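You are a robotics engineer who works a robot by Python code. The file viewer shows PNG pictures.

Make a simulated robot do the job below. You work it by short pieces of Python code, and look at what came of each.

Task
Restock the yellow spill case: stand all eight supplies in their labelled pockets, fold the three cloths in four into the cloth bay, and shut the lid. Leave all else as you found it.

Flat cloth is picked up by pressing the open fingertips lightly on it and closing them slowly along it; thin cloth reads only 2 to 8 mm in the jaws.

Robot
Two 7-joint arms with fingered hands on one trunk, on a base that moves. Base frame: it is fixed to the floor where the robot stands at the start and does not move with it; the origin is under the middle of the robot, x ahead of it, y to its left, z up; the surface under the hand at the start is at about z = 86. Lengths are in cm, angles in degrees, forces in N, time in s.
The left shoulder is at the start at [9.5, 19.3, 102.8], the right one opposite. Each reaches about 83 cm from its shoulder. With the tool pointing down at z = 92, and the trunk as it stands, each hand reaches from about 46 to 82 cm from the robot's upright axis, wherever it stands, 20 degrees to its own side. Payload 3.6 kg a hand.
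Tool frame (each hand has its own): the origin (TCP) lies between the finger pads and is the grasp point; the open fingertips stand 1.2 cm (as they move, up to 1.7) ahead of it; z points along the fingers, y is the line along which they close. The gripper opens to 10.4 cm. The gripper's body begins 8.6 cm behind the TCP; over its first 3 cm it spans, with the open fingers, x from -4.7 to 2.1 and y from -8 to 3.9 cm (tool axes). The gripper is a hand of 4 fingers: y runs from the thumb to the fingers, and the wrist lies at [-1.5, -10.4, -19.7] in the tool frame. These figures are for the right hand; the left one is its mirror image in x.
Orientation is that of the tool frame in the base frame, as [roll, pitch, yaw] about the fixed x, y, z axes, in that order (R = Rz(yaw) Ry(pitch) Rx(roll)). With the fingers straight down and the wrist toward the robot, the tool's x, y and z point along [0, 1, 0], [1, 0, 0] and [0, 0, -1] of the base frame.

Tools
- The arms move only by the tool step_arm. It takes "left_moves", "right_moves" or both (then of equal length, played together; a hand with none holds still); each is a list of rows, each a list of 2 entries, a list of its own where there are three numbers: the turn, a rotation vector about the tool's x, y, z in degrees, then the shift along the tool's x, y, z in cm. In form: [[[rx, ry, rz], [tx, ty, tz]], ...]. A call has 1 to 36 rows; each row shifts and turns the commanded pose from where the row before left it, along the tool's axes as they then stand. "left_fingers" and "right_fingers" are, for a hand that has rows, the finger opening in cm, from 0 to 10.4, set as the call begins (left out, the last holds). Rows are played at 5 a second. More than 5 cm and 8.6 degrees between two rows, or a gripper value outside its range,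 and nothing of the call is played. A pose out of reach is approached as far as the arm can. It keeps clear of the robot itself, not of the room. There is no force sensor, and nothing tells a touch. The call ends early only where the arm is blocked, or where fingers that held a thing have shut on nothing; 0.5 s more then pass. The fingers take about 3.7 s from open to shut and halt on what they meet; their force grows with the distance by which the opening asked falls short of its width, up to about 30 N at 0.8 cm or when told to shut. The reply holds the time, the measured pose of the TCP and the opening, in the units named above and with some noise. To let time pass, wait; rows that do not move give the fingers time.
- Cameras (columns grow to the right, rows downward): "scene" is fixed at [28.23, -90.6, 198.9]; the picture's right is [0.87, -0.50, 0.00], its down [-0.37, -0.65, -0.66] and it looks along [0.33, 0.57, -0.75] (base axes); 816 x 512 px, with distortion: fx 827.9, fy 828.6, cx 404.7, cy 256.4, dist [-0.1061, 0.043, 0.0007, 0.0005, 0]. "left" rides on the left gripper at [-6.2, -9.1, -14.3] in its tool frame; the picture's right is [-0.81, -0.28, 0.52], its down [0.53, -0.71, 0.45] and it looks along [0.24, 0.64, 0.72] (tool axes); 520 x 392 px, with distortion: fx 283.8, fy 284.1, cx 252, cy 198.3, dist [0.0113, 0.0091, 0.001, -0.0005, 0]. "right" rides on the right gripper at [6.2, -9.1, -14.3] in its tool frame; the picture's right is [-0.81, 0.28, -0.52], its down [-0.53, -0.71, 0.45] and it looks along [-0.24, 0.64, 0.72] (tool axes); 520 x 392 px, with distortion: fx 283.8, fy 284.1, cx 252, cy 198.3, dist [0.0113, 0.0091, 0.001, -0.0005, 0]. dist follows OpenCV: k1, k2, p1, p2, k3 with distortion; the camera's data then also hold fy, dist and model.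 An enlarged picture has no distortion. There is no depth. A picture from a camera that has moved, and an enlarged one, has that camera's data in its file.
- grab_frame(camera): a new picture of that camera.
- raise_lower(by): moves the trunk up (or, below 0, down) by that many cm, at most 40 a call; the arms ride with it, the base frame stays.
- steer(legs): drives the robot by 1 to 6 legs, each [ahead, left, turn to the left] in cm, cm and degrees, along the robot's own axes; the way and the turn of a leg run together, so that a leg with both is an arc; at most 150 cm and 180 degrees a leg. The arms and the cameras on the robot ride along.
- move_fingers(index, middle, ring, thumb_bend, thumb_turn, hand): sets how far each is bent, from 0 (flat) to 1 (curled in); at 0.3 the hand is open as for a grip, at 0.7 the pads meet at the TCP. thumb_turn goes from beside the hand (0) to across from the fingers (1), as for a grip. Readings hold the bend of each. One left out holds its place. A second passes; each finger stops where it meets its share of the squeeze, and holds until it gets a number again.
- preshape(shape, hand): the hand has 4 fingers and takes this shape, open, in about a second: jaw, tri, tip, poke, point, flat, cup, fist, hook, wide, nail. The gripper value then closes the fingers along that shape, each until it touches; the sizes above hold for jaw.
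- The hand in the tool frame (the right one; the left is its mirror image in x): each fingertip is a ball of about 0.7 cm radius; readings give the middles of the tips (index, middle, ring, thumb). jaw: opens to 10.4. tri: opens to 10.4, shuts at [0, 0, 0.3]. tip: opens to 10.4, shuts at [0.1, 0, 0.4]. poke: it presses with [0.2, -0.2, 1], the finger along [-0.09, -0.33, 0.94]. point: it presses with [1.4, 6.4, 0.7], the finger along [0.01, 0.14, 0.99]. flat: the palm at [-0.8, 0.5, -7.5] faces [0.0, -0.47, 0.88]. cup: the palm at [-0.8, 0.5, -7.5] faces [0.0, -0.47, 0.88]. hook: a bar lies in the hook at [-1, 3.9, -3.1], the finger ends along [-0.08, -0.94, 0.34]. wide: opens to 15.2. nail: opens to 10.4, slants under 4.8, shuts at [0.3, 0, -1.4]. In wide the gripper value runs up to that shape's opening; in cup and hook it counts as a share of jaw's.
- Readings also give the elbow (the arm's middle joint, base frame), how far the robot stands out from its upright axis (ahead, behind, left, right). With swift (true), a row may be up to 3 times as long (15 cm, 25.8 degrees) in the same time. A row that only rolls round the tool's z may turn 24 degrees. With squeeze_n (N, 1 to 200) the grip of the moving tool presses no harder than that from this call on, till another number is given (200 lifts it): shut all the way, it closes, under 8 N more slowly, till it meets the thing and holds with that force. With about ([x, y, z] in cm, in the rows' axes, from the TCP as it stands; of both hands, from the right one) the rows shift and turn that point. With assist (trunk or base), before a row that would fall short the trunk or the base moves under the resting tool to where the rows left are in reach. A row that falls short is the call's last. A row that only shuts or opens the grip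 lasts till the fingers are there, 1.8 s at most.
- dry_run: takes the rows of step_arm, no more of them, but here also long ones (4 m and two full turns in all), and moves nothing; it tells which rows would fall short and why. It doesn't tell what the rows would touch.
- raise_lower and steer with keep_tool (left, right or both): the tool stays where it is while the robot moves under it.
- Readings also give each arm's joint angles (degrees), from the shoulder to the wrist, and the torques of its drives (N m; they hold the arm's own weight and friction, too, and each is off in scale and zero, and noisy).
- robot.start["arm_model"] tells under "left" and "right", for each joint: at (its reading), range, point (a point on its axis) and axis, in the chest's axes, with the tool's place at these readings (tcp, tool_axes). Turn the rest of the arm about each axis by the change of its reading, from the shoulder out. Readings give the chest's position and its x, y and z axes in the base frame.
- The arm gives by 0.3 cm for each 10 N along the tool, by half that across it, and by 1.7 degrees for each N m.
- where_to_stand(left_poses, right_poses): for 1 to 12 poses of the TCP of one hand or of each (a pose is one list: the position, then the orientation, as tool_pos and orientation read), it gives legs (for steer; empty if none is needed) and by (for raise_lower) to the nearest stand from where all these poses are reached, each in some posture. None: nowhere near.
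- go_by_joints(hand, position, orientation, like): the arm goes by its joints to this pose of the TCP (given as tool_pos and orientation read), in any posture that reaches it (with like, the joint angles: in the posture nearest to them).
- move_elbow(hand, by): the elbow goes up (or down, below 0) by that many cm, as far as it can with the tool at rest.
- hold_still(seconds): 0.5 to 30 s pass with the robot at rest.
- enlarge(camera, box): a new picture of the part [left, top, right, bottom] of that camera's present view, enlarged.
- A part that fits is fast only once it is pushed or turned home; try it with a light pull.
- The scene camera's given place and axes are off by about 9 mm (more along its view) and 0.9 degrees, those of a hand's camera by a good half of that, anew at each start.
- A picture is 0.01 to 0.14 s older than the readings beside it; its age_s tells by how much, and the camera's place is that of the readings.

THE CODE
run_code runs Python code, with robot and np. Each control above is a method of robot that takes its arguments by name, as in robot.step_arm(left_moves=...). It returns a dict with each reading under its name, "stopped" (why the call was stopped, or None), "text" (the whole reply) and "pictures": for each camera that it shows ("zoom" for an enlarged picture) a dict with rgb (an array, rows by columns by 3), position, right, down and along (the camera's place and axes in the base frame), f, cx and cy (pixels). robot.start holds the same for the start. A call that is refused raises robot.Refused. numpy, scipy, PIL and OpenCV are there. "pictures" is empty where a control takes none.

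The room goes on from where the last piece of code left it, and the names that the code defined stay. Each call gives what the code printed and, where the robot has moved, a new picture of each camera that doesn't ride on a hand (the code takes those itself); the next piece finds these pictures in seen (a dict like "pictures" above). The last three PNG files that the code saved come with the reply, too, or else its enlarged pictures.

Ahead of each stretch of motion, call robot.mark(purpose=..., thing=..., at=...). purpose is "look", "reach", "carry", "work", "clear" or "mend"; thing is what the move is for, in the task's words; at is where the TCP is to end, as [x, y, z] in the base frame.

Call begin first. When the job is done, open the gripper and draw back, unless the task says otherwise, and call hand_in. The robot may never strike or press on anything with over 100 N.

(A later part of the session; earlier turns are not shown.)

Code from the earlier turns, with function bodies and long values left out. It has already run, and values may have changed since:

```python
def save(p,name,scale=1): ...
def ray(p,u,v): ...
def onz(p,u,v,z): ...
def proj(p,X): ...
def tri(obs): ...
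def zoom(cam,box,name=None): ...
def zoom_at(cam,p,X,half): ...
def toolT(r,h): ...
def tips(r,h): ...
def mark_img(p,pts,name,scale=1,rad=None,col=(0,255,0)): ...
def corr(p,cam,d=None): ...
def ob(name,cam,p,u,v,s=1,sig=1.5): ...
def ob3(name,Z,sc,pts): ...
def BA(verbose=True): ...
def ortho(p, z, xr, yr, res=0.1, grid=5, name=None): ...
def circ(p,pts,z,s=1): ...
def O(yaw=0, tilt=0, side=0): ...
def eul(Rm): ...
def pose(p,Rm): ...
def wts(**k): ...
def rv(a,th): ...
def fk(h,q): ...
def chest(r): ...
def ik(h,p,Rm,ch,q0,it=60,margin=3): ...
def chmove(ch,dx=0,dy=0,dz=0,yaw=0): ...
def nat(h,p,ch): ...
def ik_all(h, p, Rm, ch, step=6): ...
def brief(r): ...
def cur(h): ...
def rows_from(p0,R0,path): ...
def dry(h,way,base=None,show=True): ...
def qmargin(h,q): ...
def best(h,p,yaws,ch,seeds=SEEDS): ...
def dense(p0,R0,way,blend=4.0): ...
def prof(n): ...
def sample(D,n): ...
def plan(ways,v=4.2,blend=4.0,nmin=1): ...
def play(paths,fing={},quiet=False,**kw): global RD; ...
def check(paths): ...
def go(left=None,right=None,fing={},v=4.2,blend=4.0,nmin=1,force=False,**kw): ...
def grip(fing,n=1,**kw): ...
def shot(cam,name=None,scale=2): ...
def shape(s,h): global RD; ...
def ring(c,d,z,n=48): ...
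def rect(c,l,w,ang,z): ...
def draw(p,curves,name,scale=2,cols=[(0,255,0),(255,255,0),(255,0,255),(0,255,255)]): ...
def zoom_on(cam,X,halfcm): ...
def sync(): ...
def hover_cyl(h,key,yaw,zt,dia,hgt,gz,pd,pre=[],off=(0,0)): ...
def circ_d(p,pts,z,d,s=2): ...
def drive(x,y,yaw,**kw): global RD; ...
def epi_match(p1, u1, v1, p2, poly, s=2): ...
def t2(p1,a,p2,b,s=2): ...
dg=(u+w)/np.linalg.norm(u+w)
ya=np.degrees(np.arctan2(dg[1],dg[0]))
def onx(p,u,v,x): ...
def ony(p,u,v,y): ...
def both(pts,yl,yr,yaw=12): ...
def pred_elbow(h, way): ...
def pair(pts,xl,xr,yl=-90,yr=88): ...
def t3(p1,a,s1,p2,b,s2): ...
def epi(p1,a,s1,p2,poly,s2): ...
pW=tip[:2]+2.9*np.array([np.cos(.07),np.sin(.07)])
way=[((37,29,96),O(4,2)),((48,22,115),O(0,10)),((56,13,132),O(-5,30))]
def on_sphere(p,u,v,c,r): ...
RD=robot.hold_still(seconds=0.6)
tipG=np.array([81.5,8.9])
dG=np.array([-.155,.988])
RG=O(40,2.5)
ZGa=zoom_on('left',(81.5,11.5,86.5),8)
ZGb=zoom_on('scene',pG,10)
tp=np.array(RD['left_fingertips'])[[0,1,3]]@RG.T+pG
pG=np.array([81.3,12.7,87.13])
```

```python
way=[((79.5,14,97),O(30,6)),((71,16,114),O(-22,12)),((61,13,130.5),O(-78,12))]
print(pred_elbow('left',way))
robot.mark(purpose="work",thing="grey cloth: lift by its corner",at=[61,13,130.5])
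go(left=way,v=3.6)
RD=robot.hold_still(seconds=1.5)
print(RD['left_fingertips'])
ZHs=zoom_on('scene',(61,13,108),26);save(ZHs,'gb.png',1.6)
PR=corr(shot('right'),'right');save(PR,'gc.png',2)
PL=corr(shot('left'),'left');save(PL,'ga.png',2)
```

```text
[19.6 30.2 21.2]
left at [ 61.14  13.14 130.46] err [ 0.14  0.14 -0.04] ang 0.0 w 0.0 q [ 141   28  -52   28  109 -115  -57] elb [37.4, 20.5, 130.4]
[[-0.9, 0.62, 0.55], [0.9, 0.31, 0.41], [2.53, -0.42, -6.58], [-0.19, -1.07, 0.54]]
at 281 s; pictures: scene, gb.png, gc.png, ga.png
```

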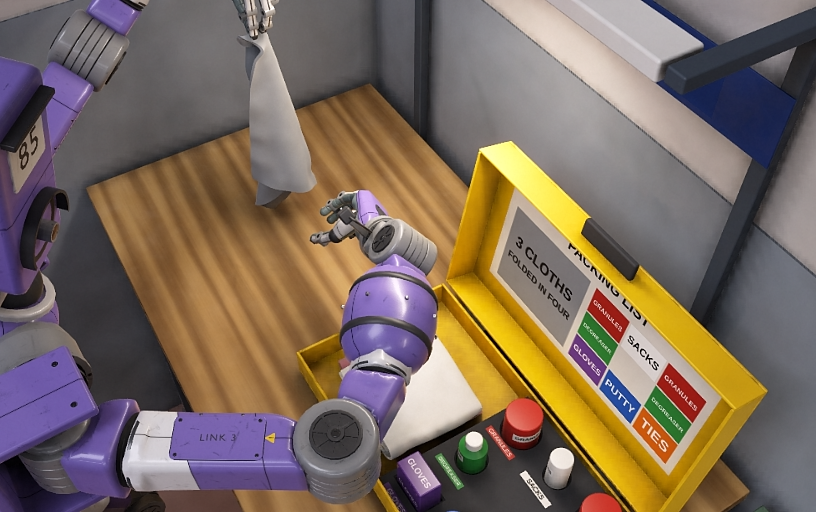

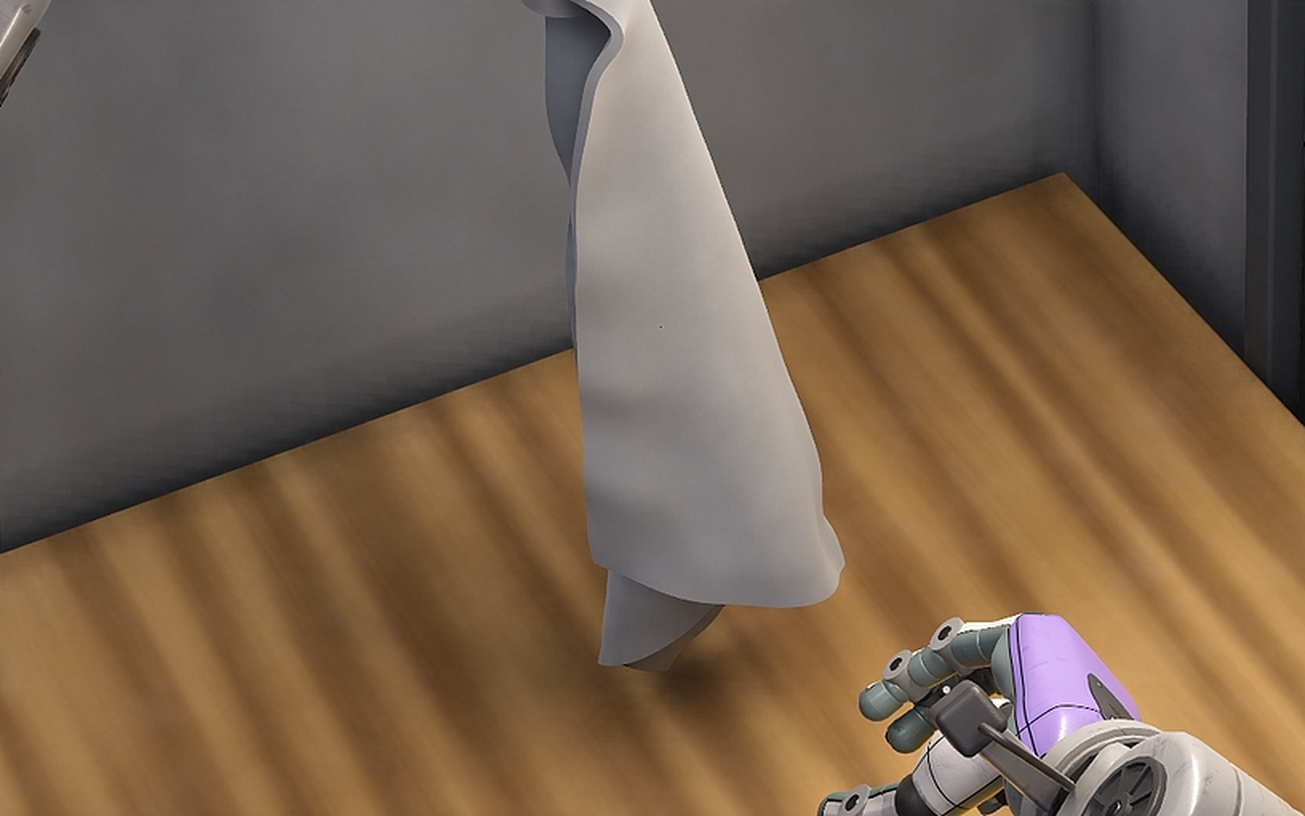

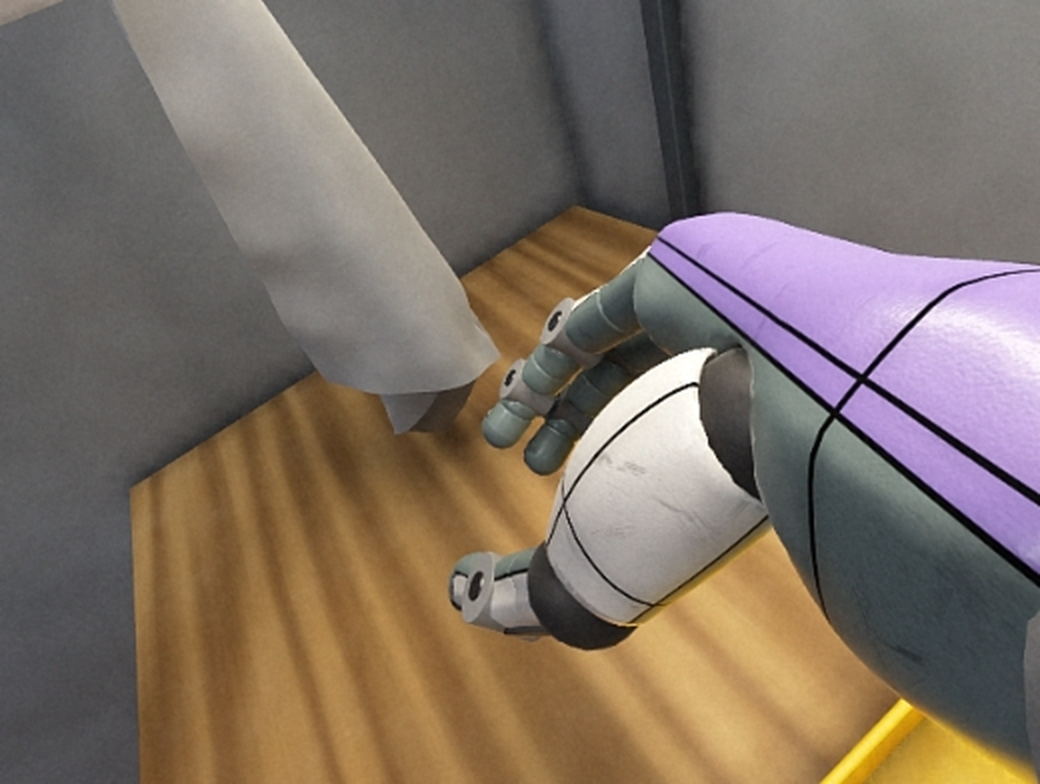

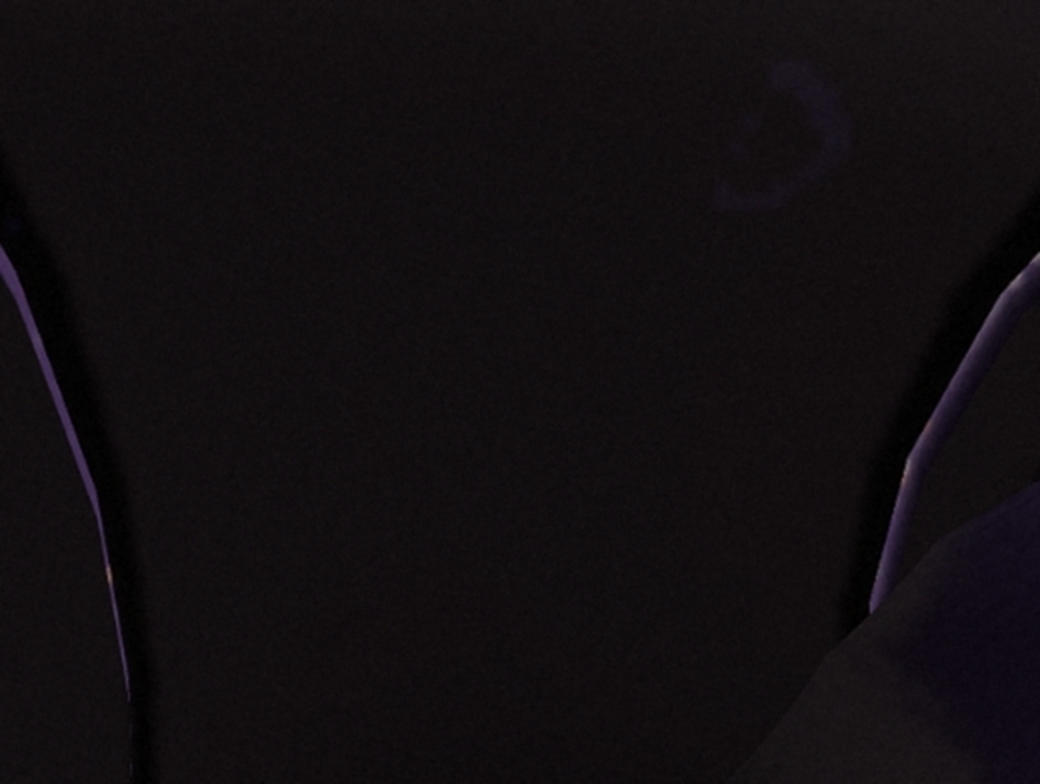

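```python
print(t3(ZHs,(595,560),1.6,PR,(328,382),2), t3(ZHs,(600,662),1.6,PR,(397,432),2), t3(ZHs,(845,565),1.6,PR,(500,355),2))
ZHs=zoom_on('scene',(60,11,98),11);save(ZHs,'gb.png',1.6)
ZHr=zoom_on('right',(60,11,98),12);save(ZHr,'gc.png',2)
save(zoom_on('scene',(61,13,126),10),'ga.png',1.6)
```

```text
(array([ 56.85,  11.98, 102.64]), 0.01) (array([58.46, 19.26, 90.28]), 0.48) (array([68.19, 13.04, 96.2 ]), 0.05)
at 281 s; pictures: gb.png, gc.png, ga.png
```

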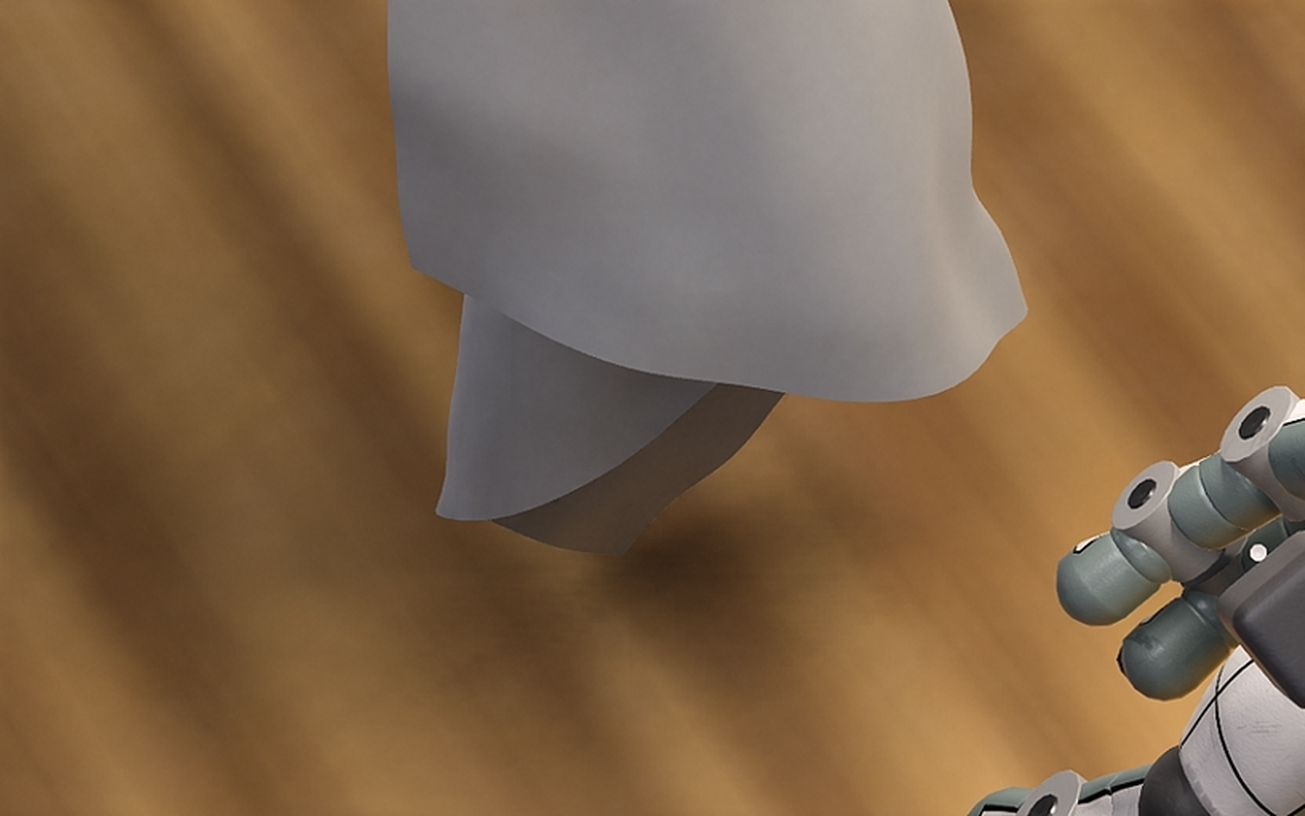

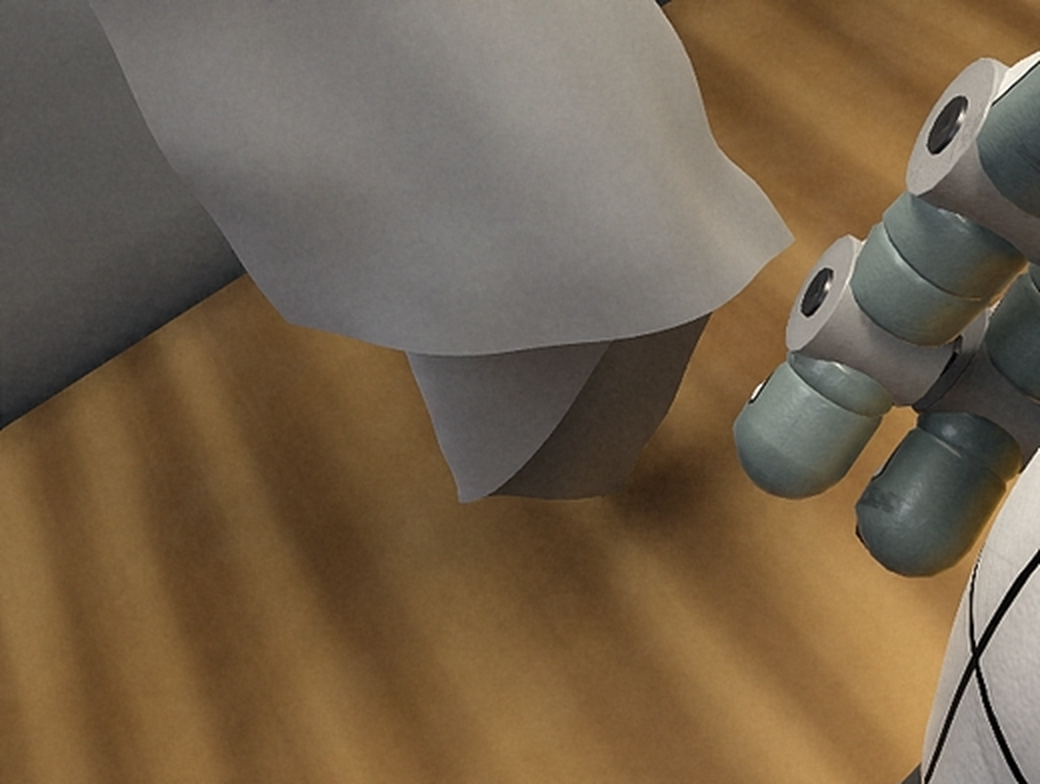

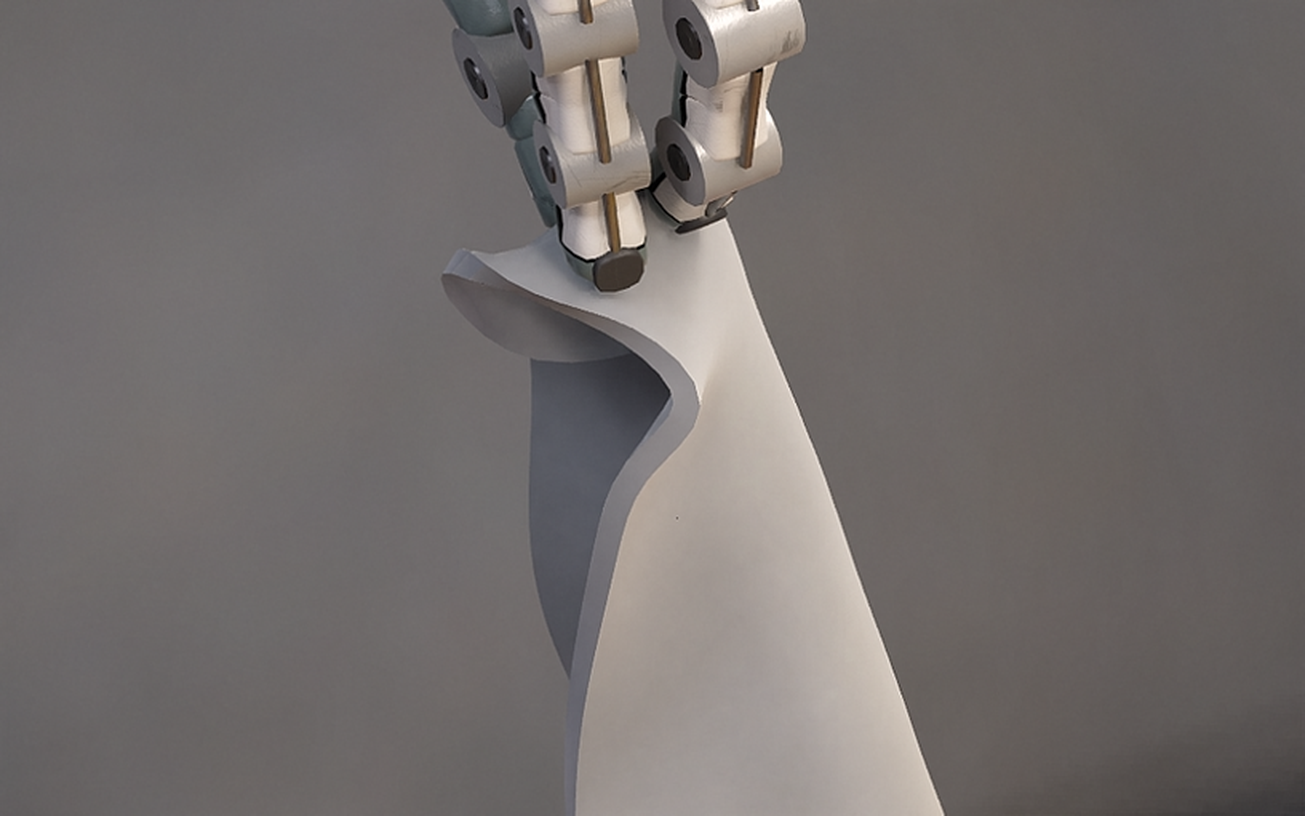

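```python
hemr=[(287,321),(330,331),(400,350),(460,356),(540,347),(620,339),(690,322),(730,298),(760,268),(794,238)]
for a in [(413,266),(440,282),(470,296),(540,335),(620,366),(720,382),(860,401),(950,387),(1027,312)]:
    print(a,epi(ZHs,a,1.6,ZHr,hemr,2)[:2])
print(t3(ZHs,(413,266),1.6,ZHr,(287,321),2), t3(ZHs,(626,553),1.6,ZHr,(625,492),2))
for yw in (30,50,70):
    w=[((61,13,130.5),O(y_,14)) for y_ in np.linspace(-60,yw,4)]
    print(yw,end=' ');dry('left',w);print(pred_elbow('left',w))
```

```text
(413, 266) (0.0, array([57.35, 16.27, 98.59]))
(440, 282) (0.0, array([57.77, 16.18, 98.06]))
(470, 296) (0.0, array([57.93, 14.9 , 98.67]))
(540, 335) (0.05, array([ 58.27,  11.9 , 100.07]))
(620, 366) (0.04, array([ 58.2 ,   7.14, 103.27]))
(720, 382) (0.0, array([ 60.26,   8.09, 101.05]))
(860, 401) (0.0, array([ 62.44,   6.94, 100.5 ]))
(950, 387) (0.0, array([64.25,  7.12, 99.84]))
(1027, 312) (0.0, array([67.15, 10.36, 97.69]))
(array([ 56.57,  13.34, 101.4 ]), 0.06) (array([61.61, 19.93, 85.69]), 0.02)
30 left every row is in reach
[27.6 30.6 29.8 26.1]
50 left every row is in reach
[27.6 30.7 28.5 22.4]
70 left every row is in reach
[27.6 30.6 26.6 18.1]
at 281 s; pictures: scene
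```

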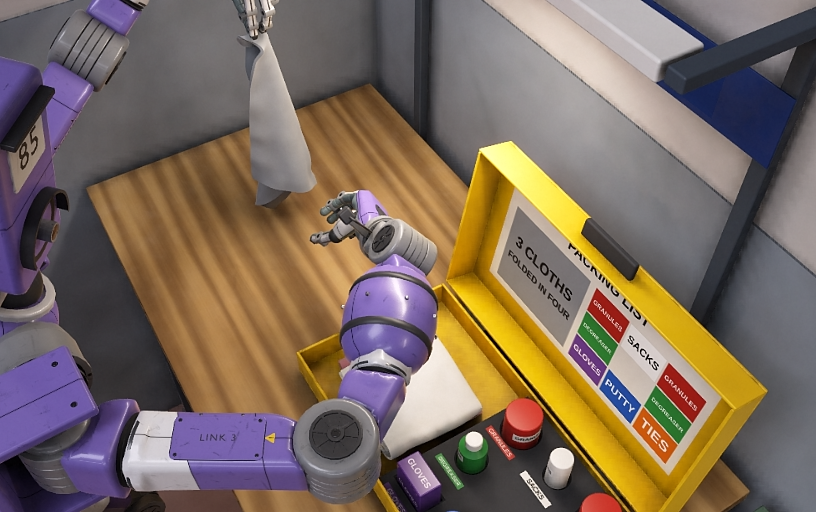

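```python
RC=O(-15,0,66);pC=np.array([63.7,9.8,104.8])
wr=[((59.5,-6,108),O(15,0,60)),(pC-13*RC[:,2],RC)]
dry('right',wr+[(pC,RC)])
wl=[((61,13,132.5),O(-45,15)),((61,13,132.5),O(5,15)),((61,13,132.5),O(55,15))]
dry('left',wl)
print(pC-13*RC[:,2], ik('right',pC,RC,chest(RD),RD['right_joint angles'])[0])
```

```text
right every row is in reach
left every row is in reach
[ 60.63  -1.67 110.09] [ 146.87   -1.75 -144.     96.64  161.     38.83   58.19]
at 281 s; pictures: scene
```

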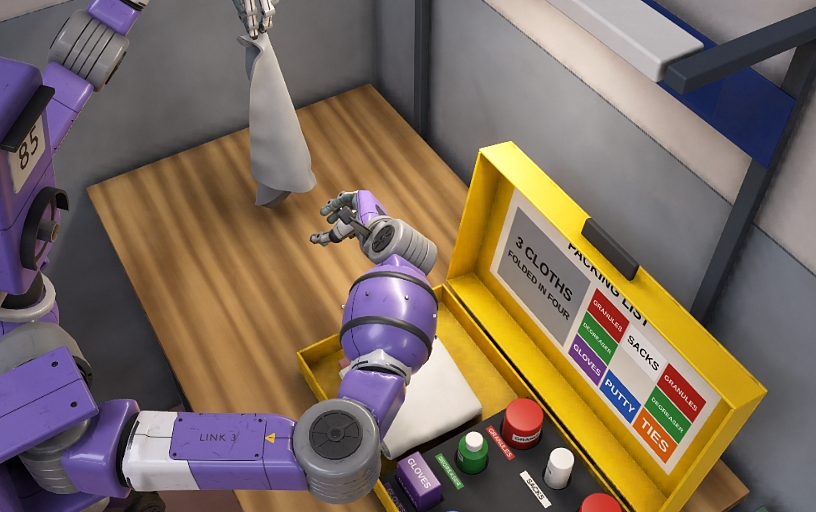

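```python
RC=O(15,0,62);pC=np.array([64.5,10.4,104.8])
wr=[(pC-13*RC[:,2],RC)]
print(wr[0][0],ik('right',pC,RC,chest(RD),RD['right_joint angles'])[0])
wl=[((61,13,132.5),O(-45,15)),((61,13,132.5),O(12,15)),((61,13,132.5),O(70,15))]
robot.mark(purpose="reach",thing="grey cloth second corner",at=[float(v) for v in pC])
go(left=wl,right=wr,v=3.0)
RD=robot.hold_still(seconds=2)
print(RD['left_fingertips'])
ZHs=zoom_on('scene',(62,12,105),18);save(ZHs,'gb.png',1.6)
PR=corr(shot('right'),'right');save(PR,'gc.png',2)
PL=corr(shot('left'),'left');save(PL,'ga.png',2)
```

```text
[ 67.47  -0.69 110.9 ] [ 137.83    7.74 -128.62   83.57  127.42    8.68   63.15]
left at [ 61.08  13.16 132.52] err [0.08 0.16 0.02] ang 0.4 w 0.0 q [ 168   21 -112   70   80 -115   91] elb [32.4, 15.9, 139.7]
right at [ 67.5   -0.74 110.83] err [ 0.03 -0.05 -0.07] ang 0.5 w 3.55 q [ 131   31 -106   88  120  -14   53] elb [45.1, -44.1, 122.8]
[[-0.89, 0.51, 0.52], [0.86, 0.44, 0.43], [2.53, -0.42, -6.58], [0.14, -1.11, 0.35]]
at 290 s; pictures: scene, gb.png, gc.png, ga.png
```

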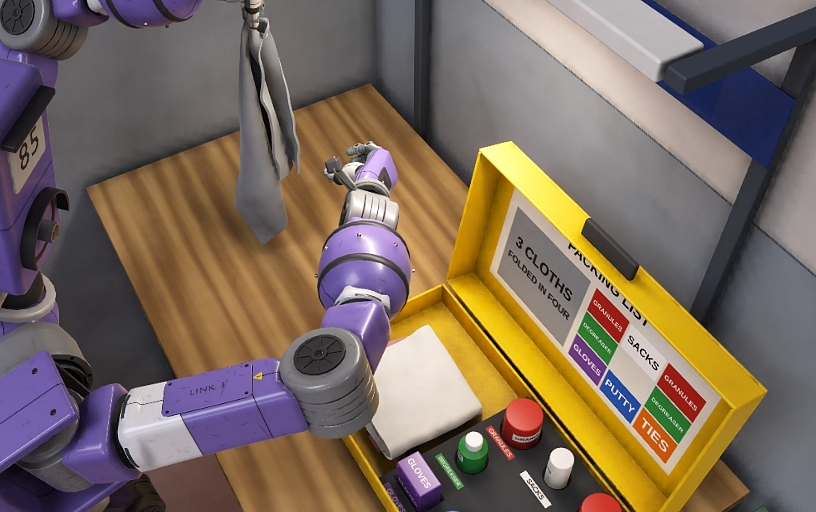

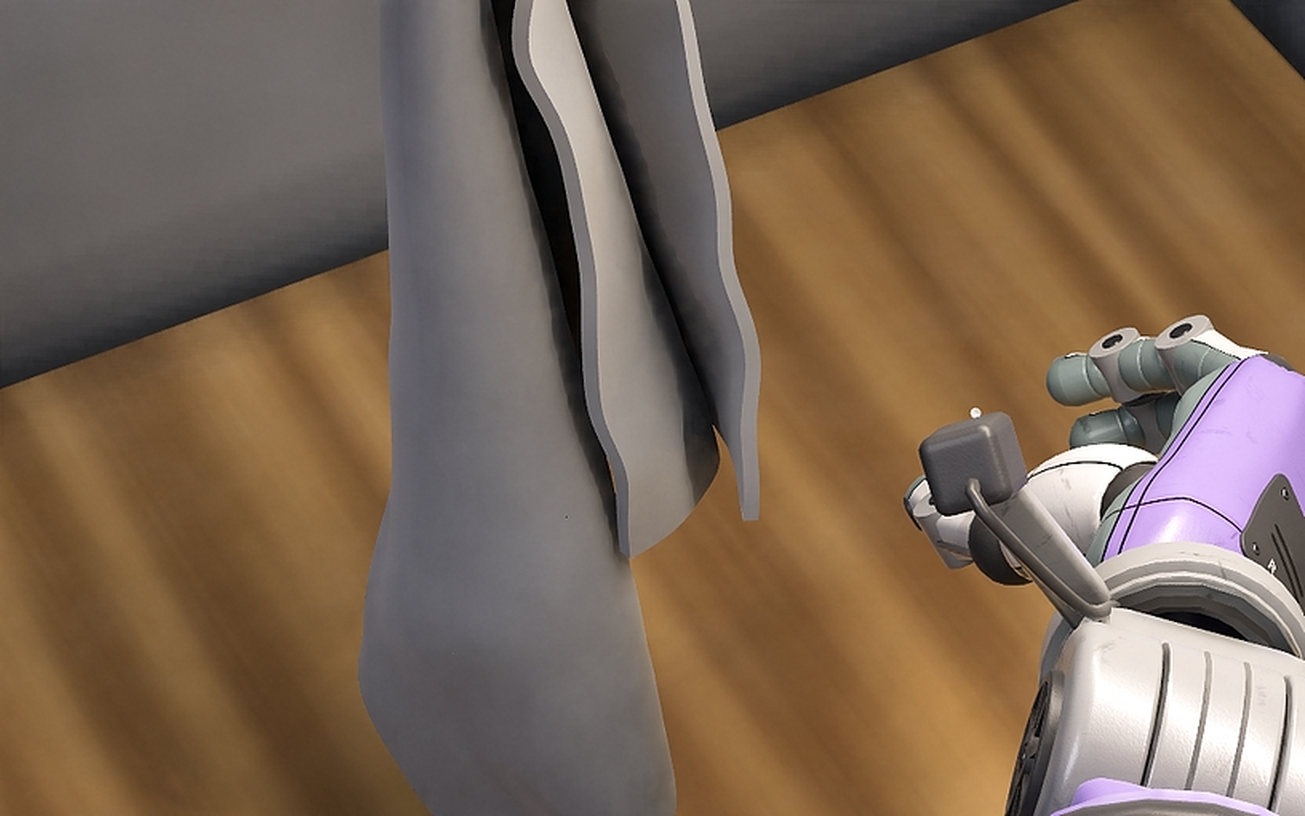

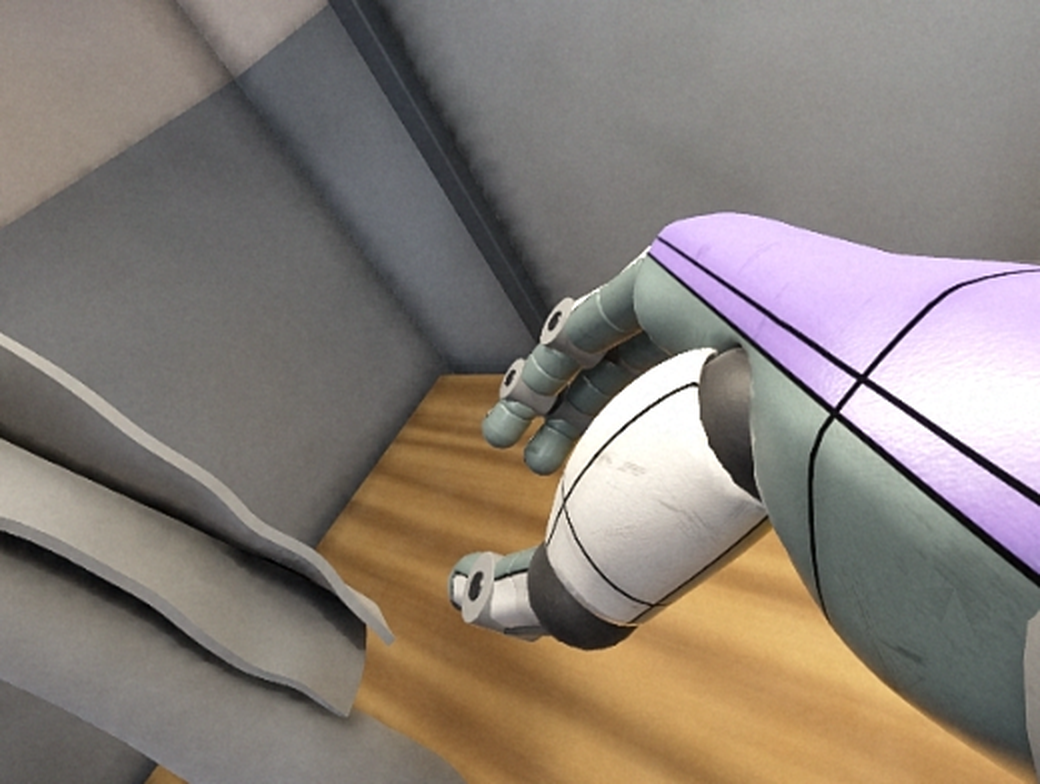

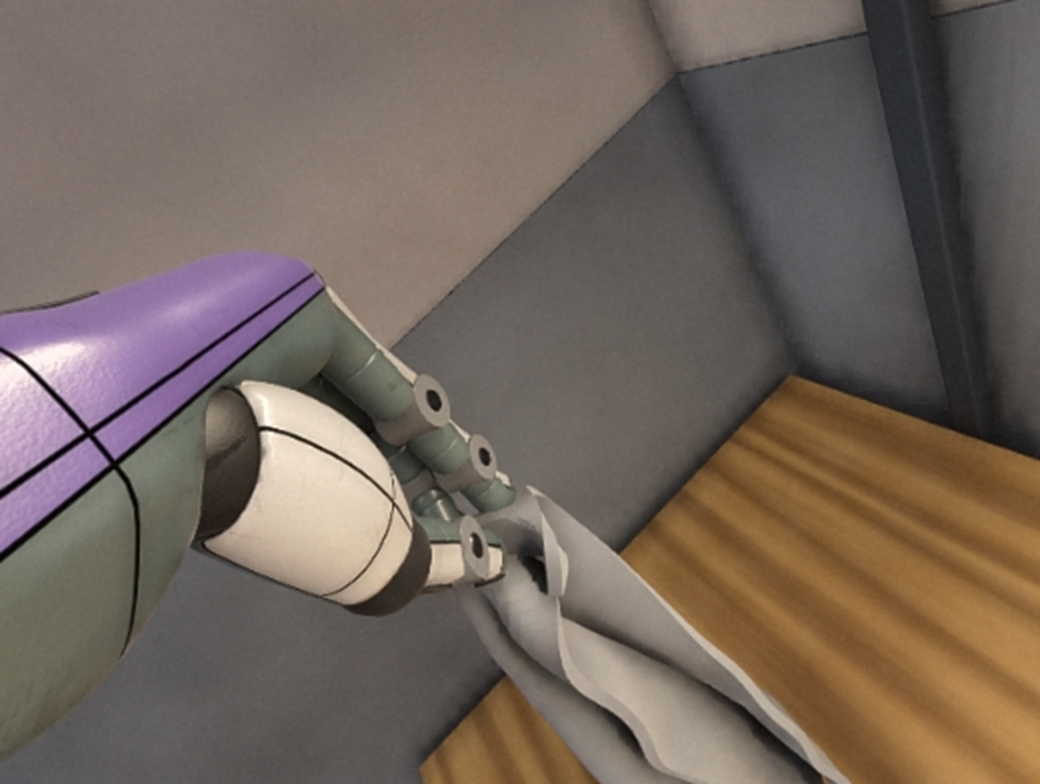

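```python
X,e=t3(ZHs,(750,519),1.6,PR,(391,641),2);print('G2',X,e)
print('G4',t3(ZHs,(626,557),1.6,PR,(347,715),2))
edge_r=[(391,641),(375,610),(340,588),(315,560),(265,533),(215,487),(150,445)]
for a in [(750,470),(750,420),(753,360),(740,310),(725,250),(722,190)]: print(a,epi(ZHs,a,1.6,PR,edge_r,2)[:2])
ZHr=zoom_on('right',X,7);save(ZHr,'gc.png',2)
ZHs2=zoom_on('scene',X,10);save(ZHs2,'gb.png',1.6)
save(zoom_on('scene',(64,-30,90),17),'ga.png',1.6)
print(proj(PL,X))
```

```text
G2 [ 63.54   9.88 101.91] 0.05
G4 (array([ 60.03,  10.7 , 101.24]), 0.07)
(750, 470) (0.01, array([ 64.2 ,  11.2 , 102.36]))
(750, 420) (0.01, array([ 64.15,  10.51, 104.82]))
(753, 360) (0.01, array([ 64.14,   9.58, 107.77]))
(740, 310) (0.01, array([ 64.18,  10.26, 109.01]))
(725, 250) (0.02, array([ 64.03,  10.41, 111.07]))
(722, 190) (0.01, array([ 64.17,  10.43, 113.08]))
[[425.09 402.65]]
at 290 s; pictures: gc.png, gb.png, ga.png
```

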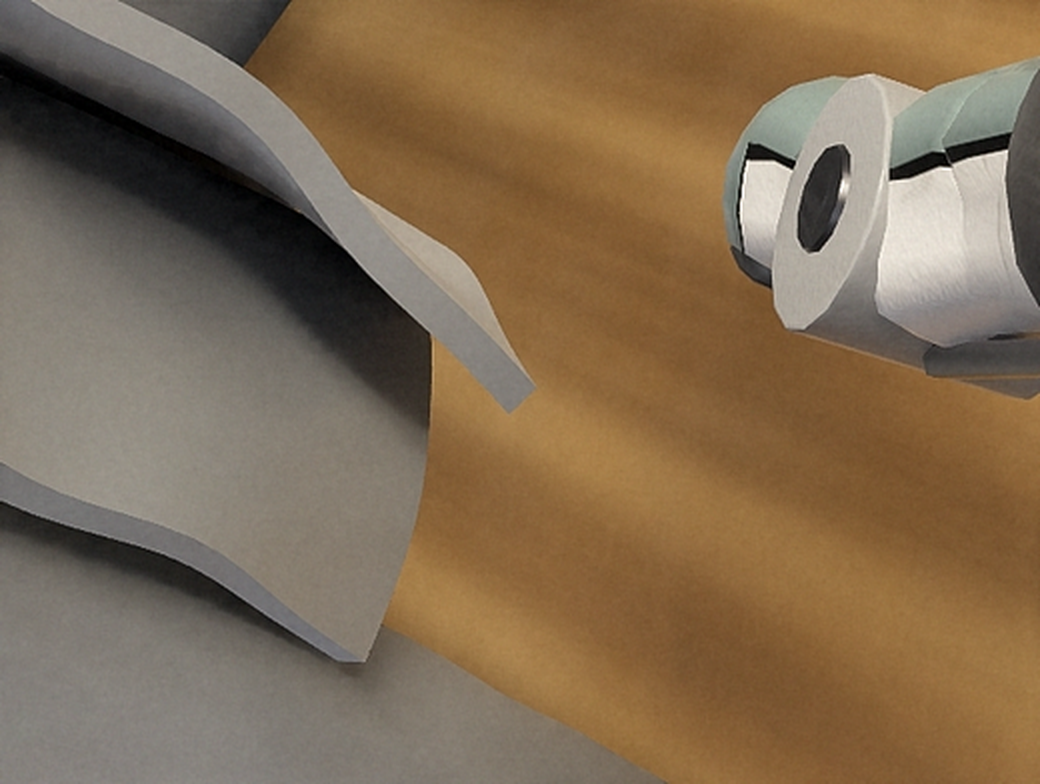

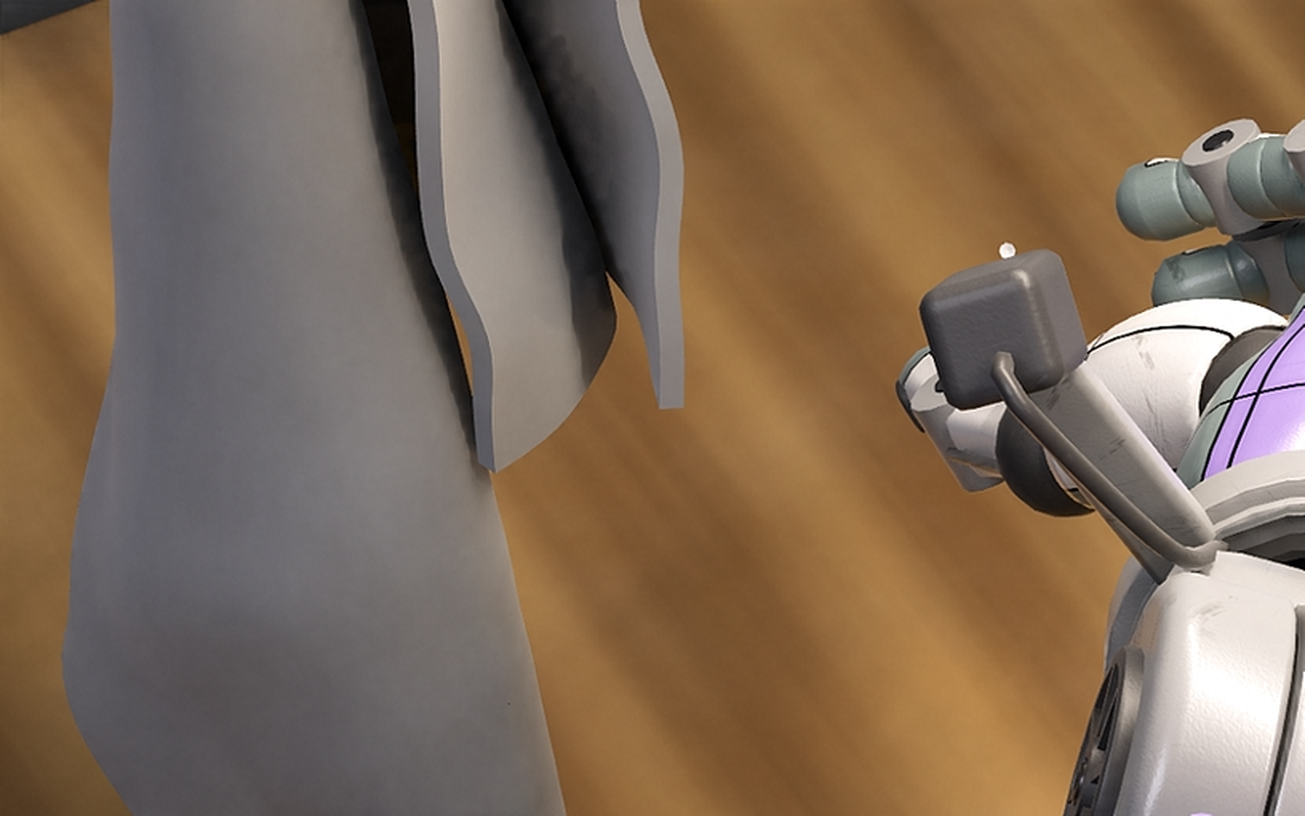

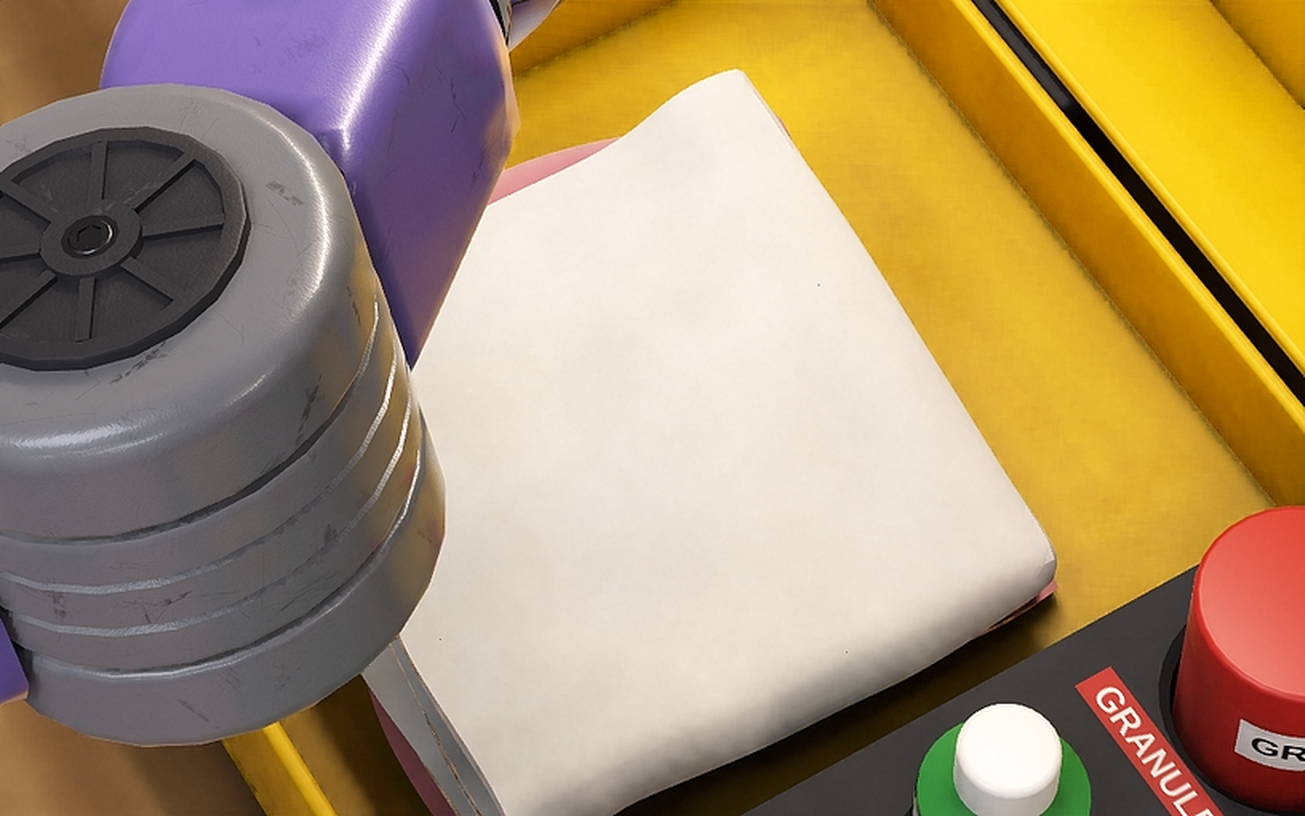

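```python
print(t3(ZHs2,(671,408),1.6,ZHr,(523,400),2))
RC=O(4,0,66);hC=np.array([0.2,0.96,-0.2]);pC=np.array([65.05,11.8,103.9])
dry('right',[(pC-5.5*hC,RC),(pC,RC)])
go(right=[(pC-5.5*hC,RC)],fing={'right':2.8},v=3)
ZHr2=zoom_on('right',(64,10.3,103),6);save(ZHr2,'gc.png',2)
ZHs3=zoom_on('scene',(64,10.3,103),10);save(ZHs3,'gb.png',1.6)
print(ZHr['position'],ZHr2['position'])
```

```text
(array([ 63.4 ,   8.77, 102.92]), 0.04)
right every row is in reach
right at [ 64.04   6.51 104.97] err [ 0.09 -0.01 -0.03] ang 0.7 w 2.59 q [ 147    7 -141   98  154   28   53] elb [44.7, -32.1, 130.6]
[ 61.45 -12.12 122.55] [ 55.96  -4.39 115.93]
at 292 s; pictures: scene, gc.png, gb.png
```

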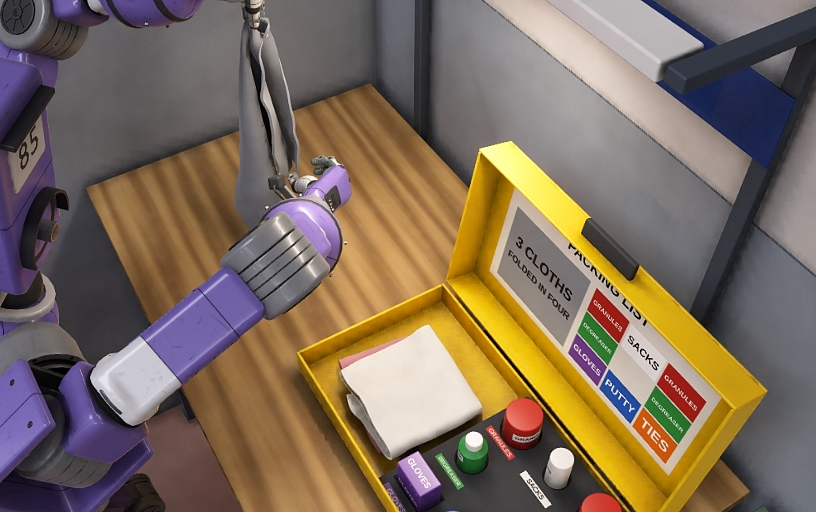

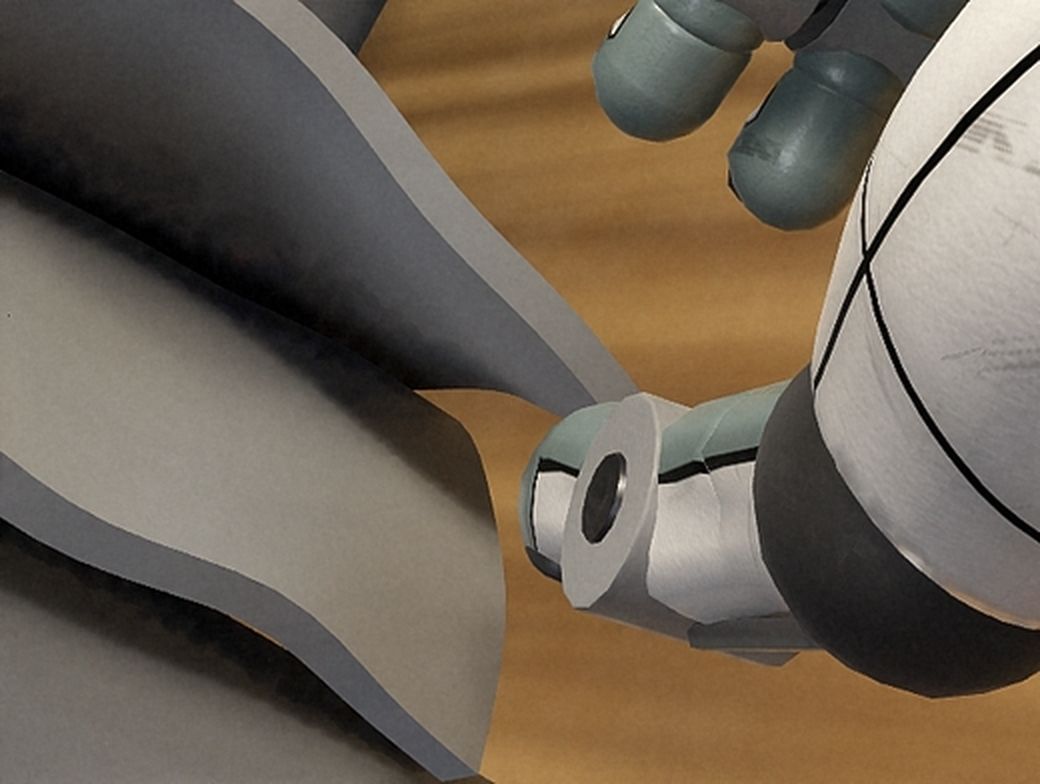

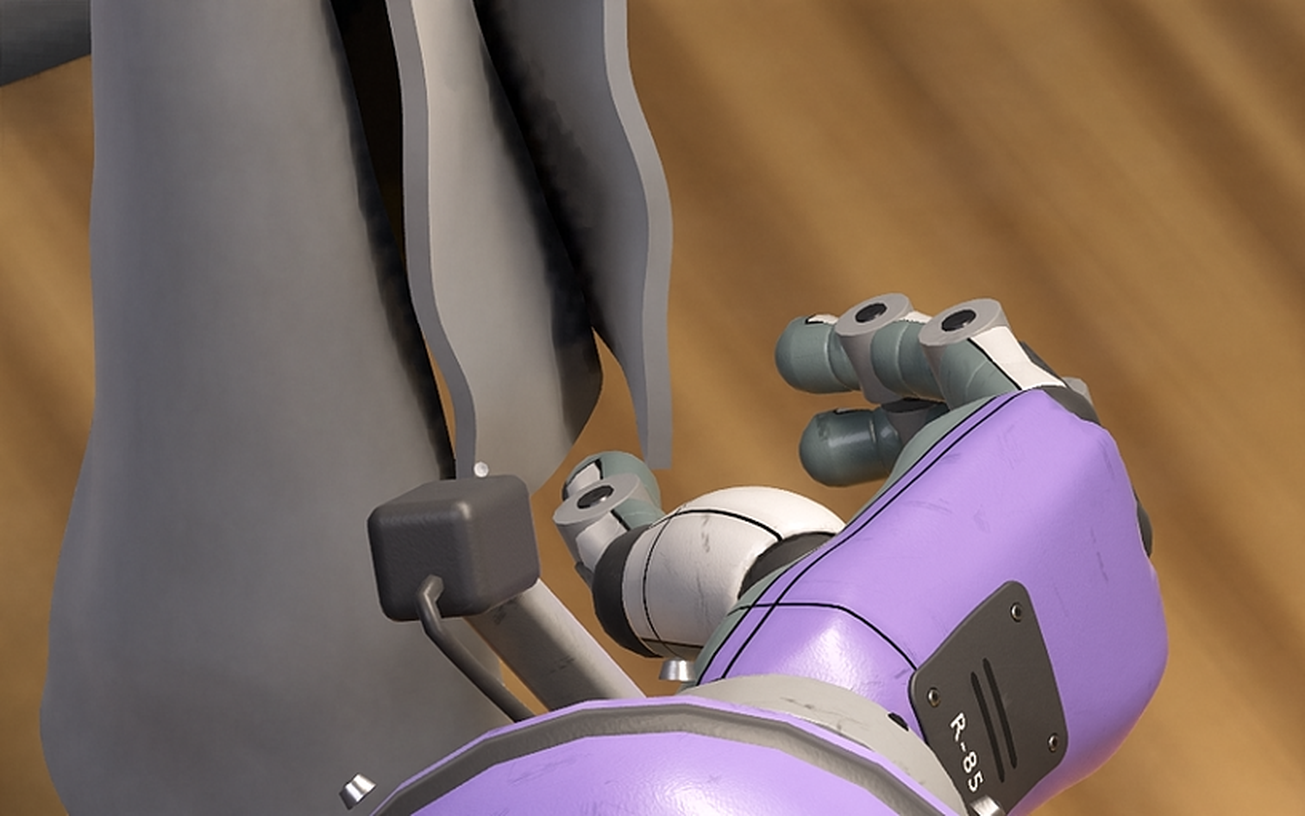

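```python
e2=[(270,0),(350,80),(430,197),(520,290),(610,395),(660,455),(700,500)]
for a in [(523,400),(440,320),(370,240),(310,170),(250,100),(160,50)]:
    print(a,epi(ZHr,a,2,ZHr2,e2,2)[:2])
for a in [(659,468),(659,400),(659,320),(660,220),(640,140)]:
    print(a,epi(ZHs3,a,1.6,ZHr2,e2,2)[:2])
print('G4',t3(ZHr,(355,660),2,ZHr2,(462,778),2))
print('hem',[epi(ZHs3,a,1.6,ZHr2,[(560,412),(510,392),(460,388),(410,390)],2)[:2] for a in [(635,400),(620,360),(597,328)]])
print('G4 hem',[epi(ZHs3,a,1.6,ZHr2,[(482,770),(497,680),(505,600),(497,510),(465,425)],2)[:2] for a in [(540,485),(580,440),(603,380)]])
print(tips(RD,'right'))
```

```text
(523, 400) (0.01, array([ 63.31,   7.86, 103.74]))
(440, 320) (0.0, array([ 63.46,   7.85, 105.54]))
(370, 240) (0.01, array([ 63.72,   8.17, 106.83]))
(310, 170) (0.0, array([ 63.9 ,   8.07, 108.15]))
(250, 100) (0.0, array([ 64.12,   8.33, 109.18]))
(160, 50) (0.47, array([ 64.08,   8.6 , 109.76]))
(659, 468) (0.0, array([ 62.59,   6.63, 105.12]))
(659, 400) (0.0, array([ 62.79,   6.75, 106.53]))
(659, 320) (0.0, array([ 63.08,   7.03, 108.05]))
(660, 220) (0.02, array([ 63.48,   7.38, 109.88]))
(640, 140) (0.51, array([ 64.66,   9.99, 108.92]))
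G4 (array([ 60.  ,   9.64, 102.2 ]), 0.01)
hem [(0.01, array([ 63.33,   9.5 , 104.11])), (0.0, array([ 63.82,  11.42, 103.36])), (0.24, array([ 64.1 ,  12.72, 102.81]))]
G4 hem [(0.0, array([ 58.57,   1.21, 110.91])), (0.0, array([ 60.96,   5.87, 107.12])), (0.07, array([ 43.94, -44.65, 155.88]))]
[[ 66.1    7.34 105.62]
 [ 66.08   6.65 103.95]
 [ 63.69   0.47 104.95]
 [ 61.86   6.57 104.85]]
at 292 s; pictures: none, as the robot has not moved
```

```python
pC=np.array([64.55,10.2,105.3])
robot.mark(purpose="reach",thing="grey cloth second corner",at=[float(v) for v in pC])
go(right=[(pC,RC)],v=1.4)
ZHr3=zoom_on('right',pC,6);save(ZHr3,'gc.png',2)
ZHs4=zoom_on('scene',pC,10);save(ZHs4,'gb.png',1.6)
ZHl=zoom_on('left',pC+[0,0,3],8);save(ZHl,'ga.png',2)
```

```text
right at [ 64.65  10.14 105.3 ] err [ 0.1  -0.06  0.  ] ang 0.6 w 2.59 q [ 145    2 -138   92  159   26   49] elb [45.0, -29.5, 129.6]
at 295 s; pictures: scene, gc.png, gb.png, ga.png
```

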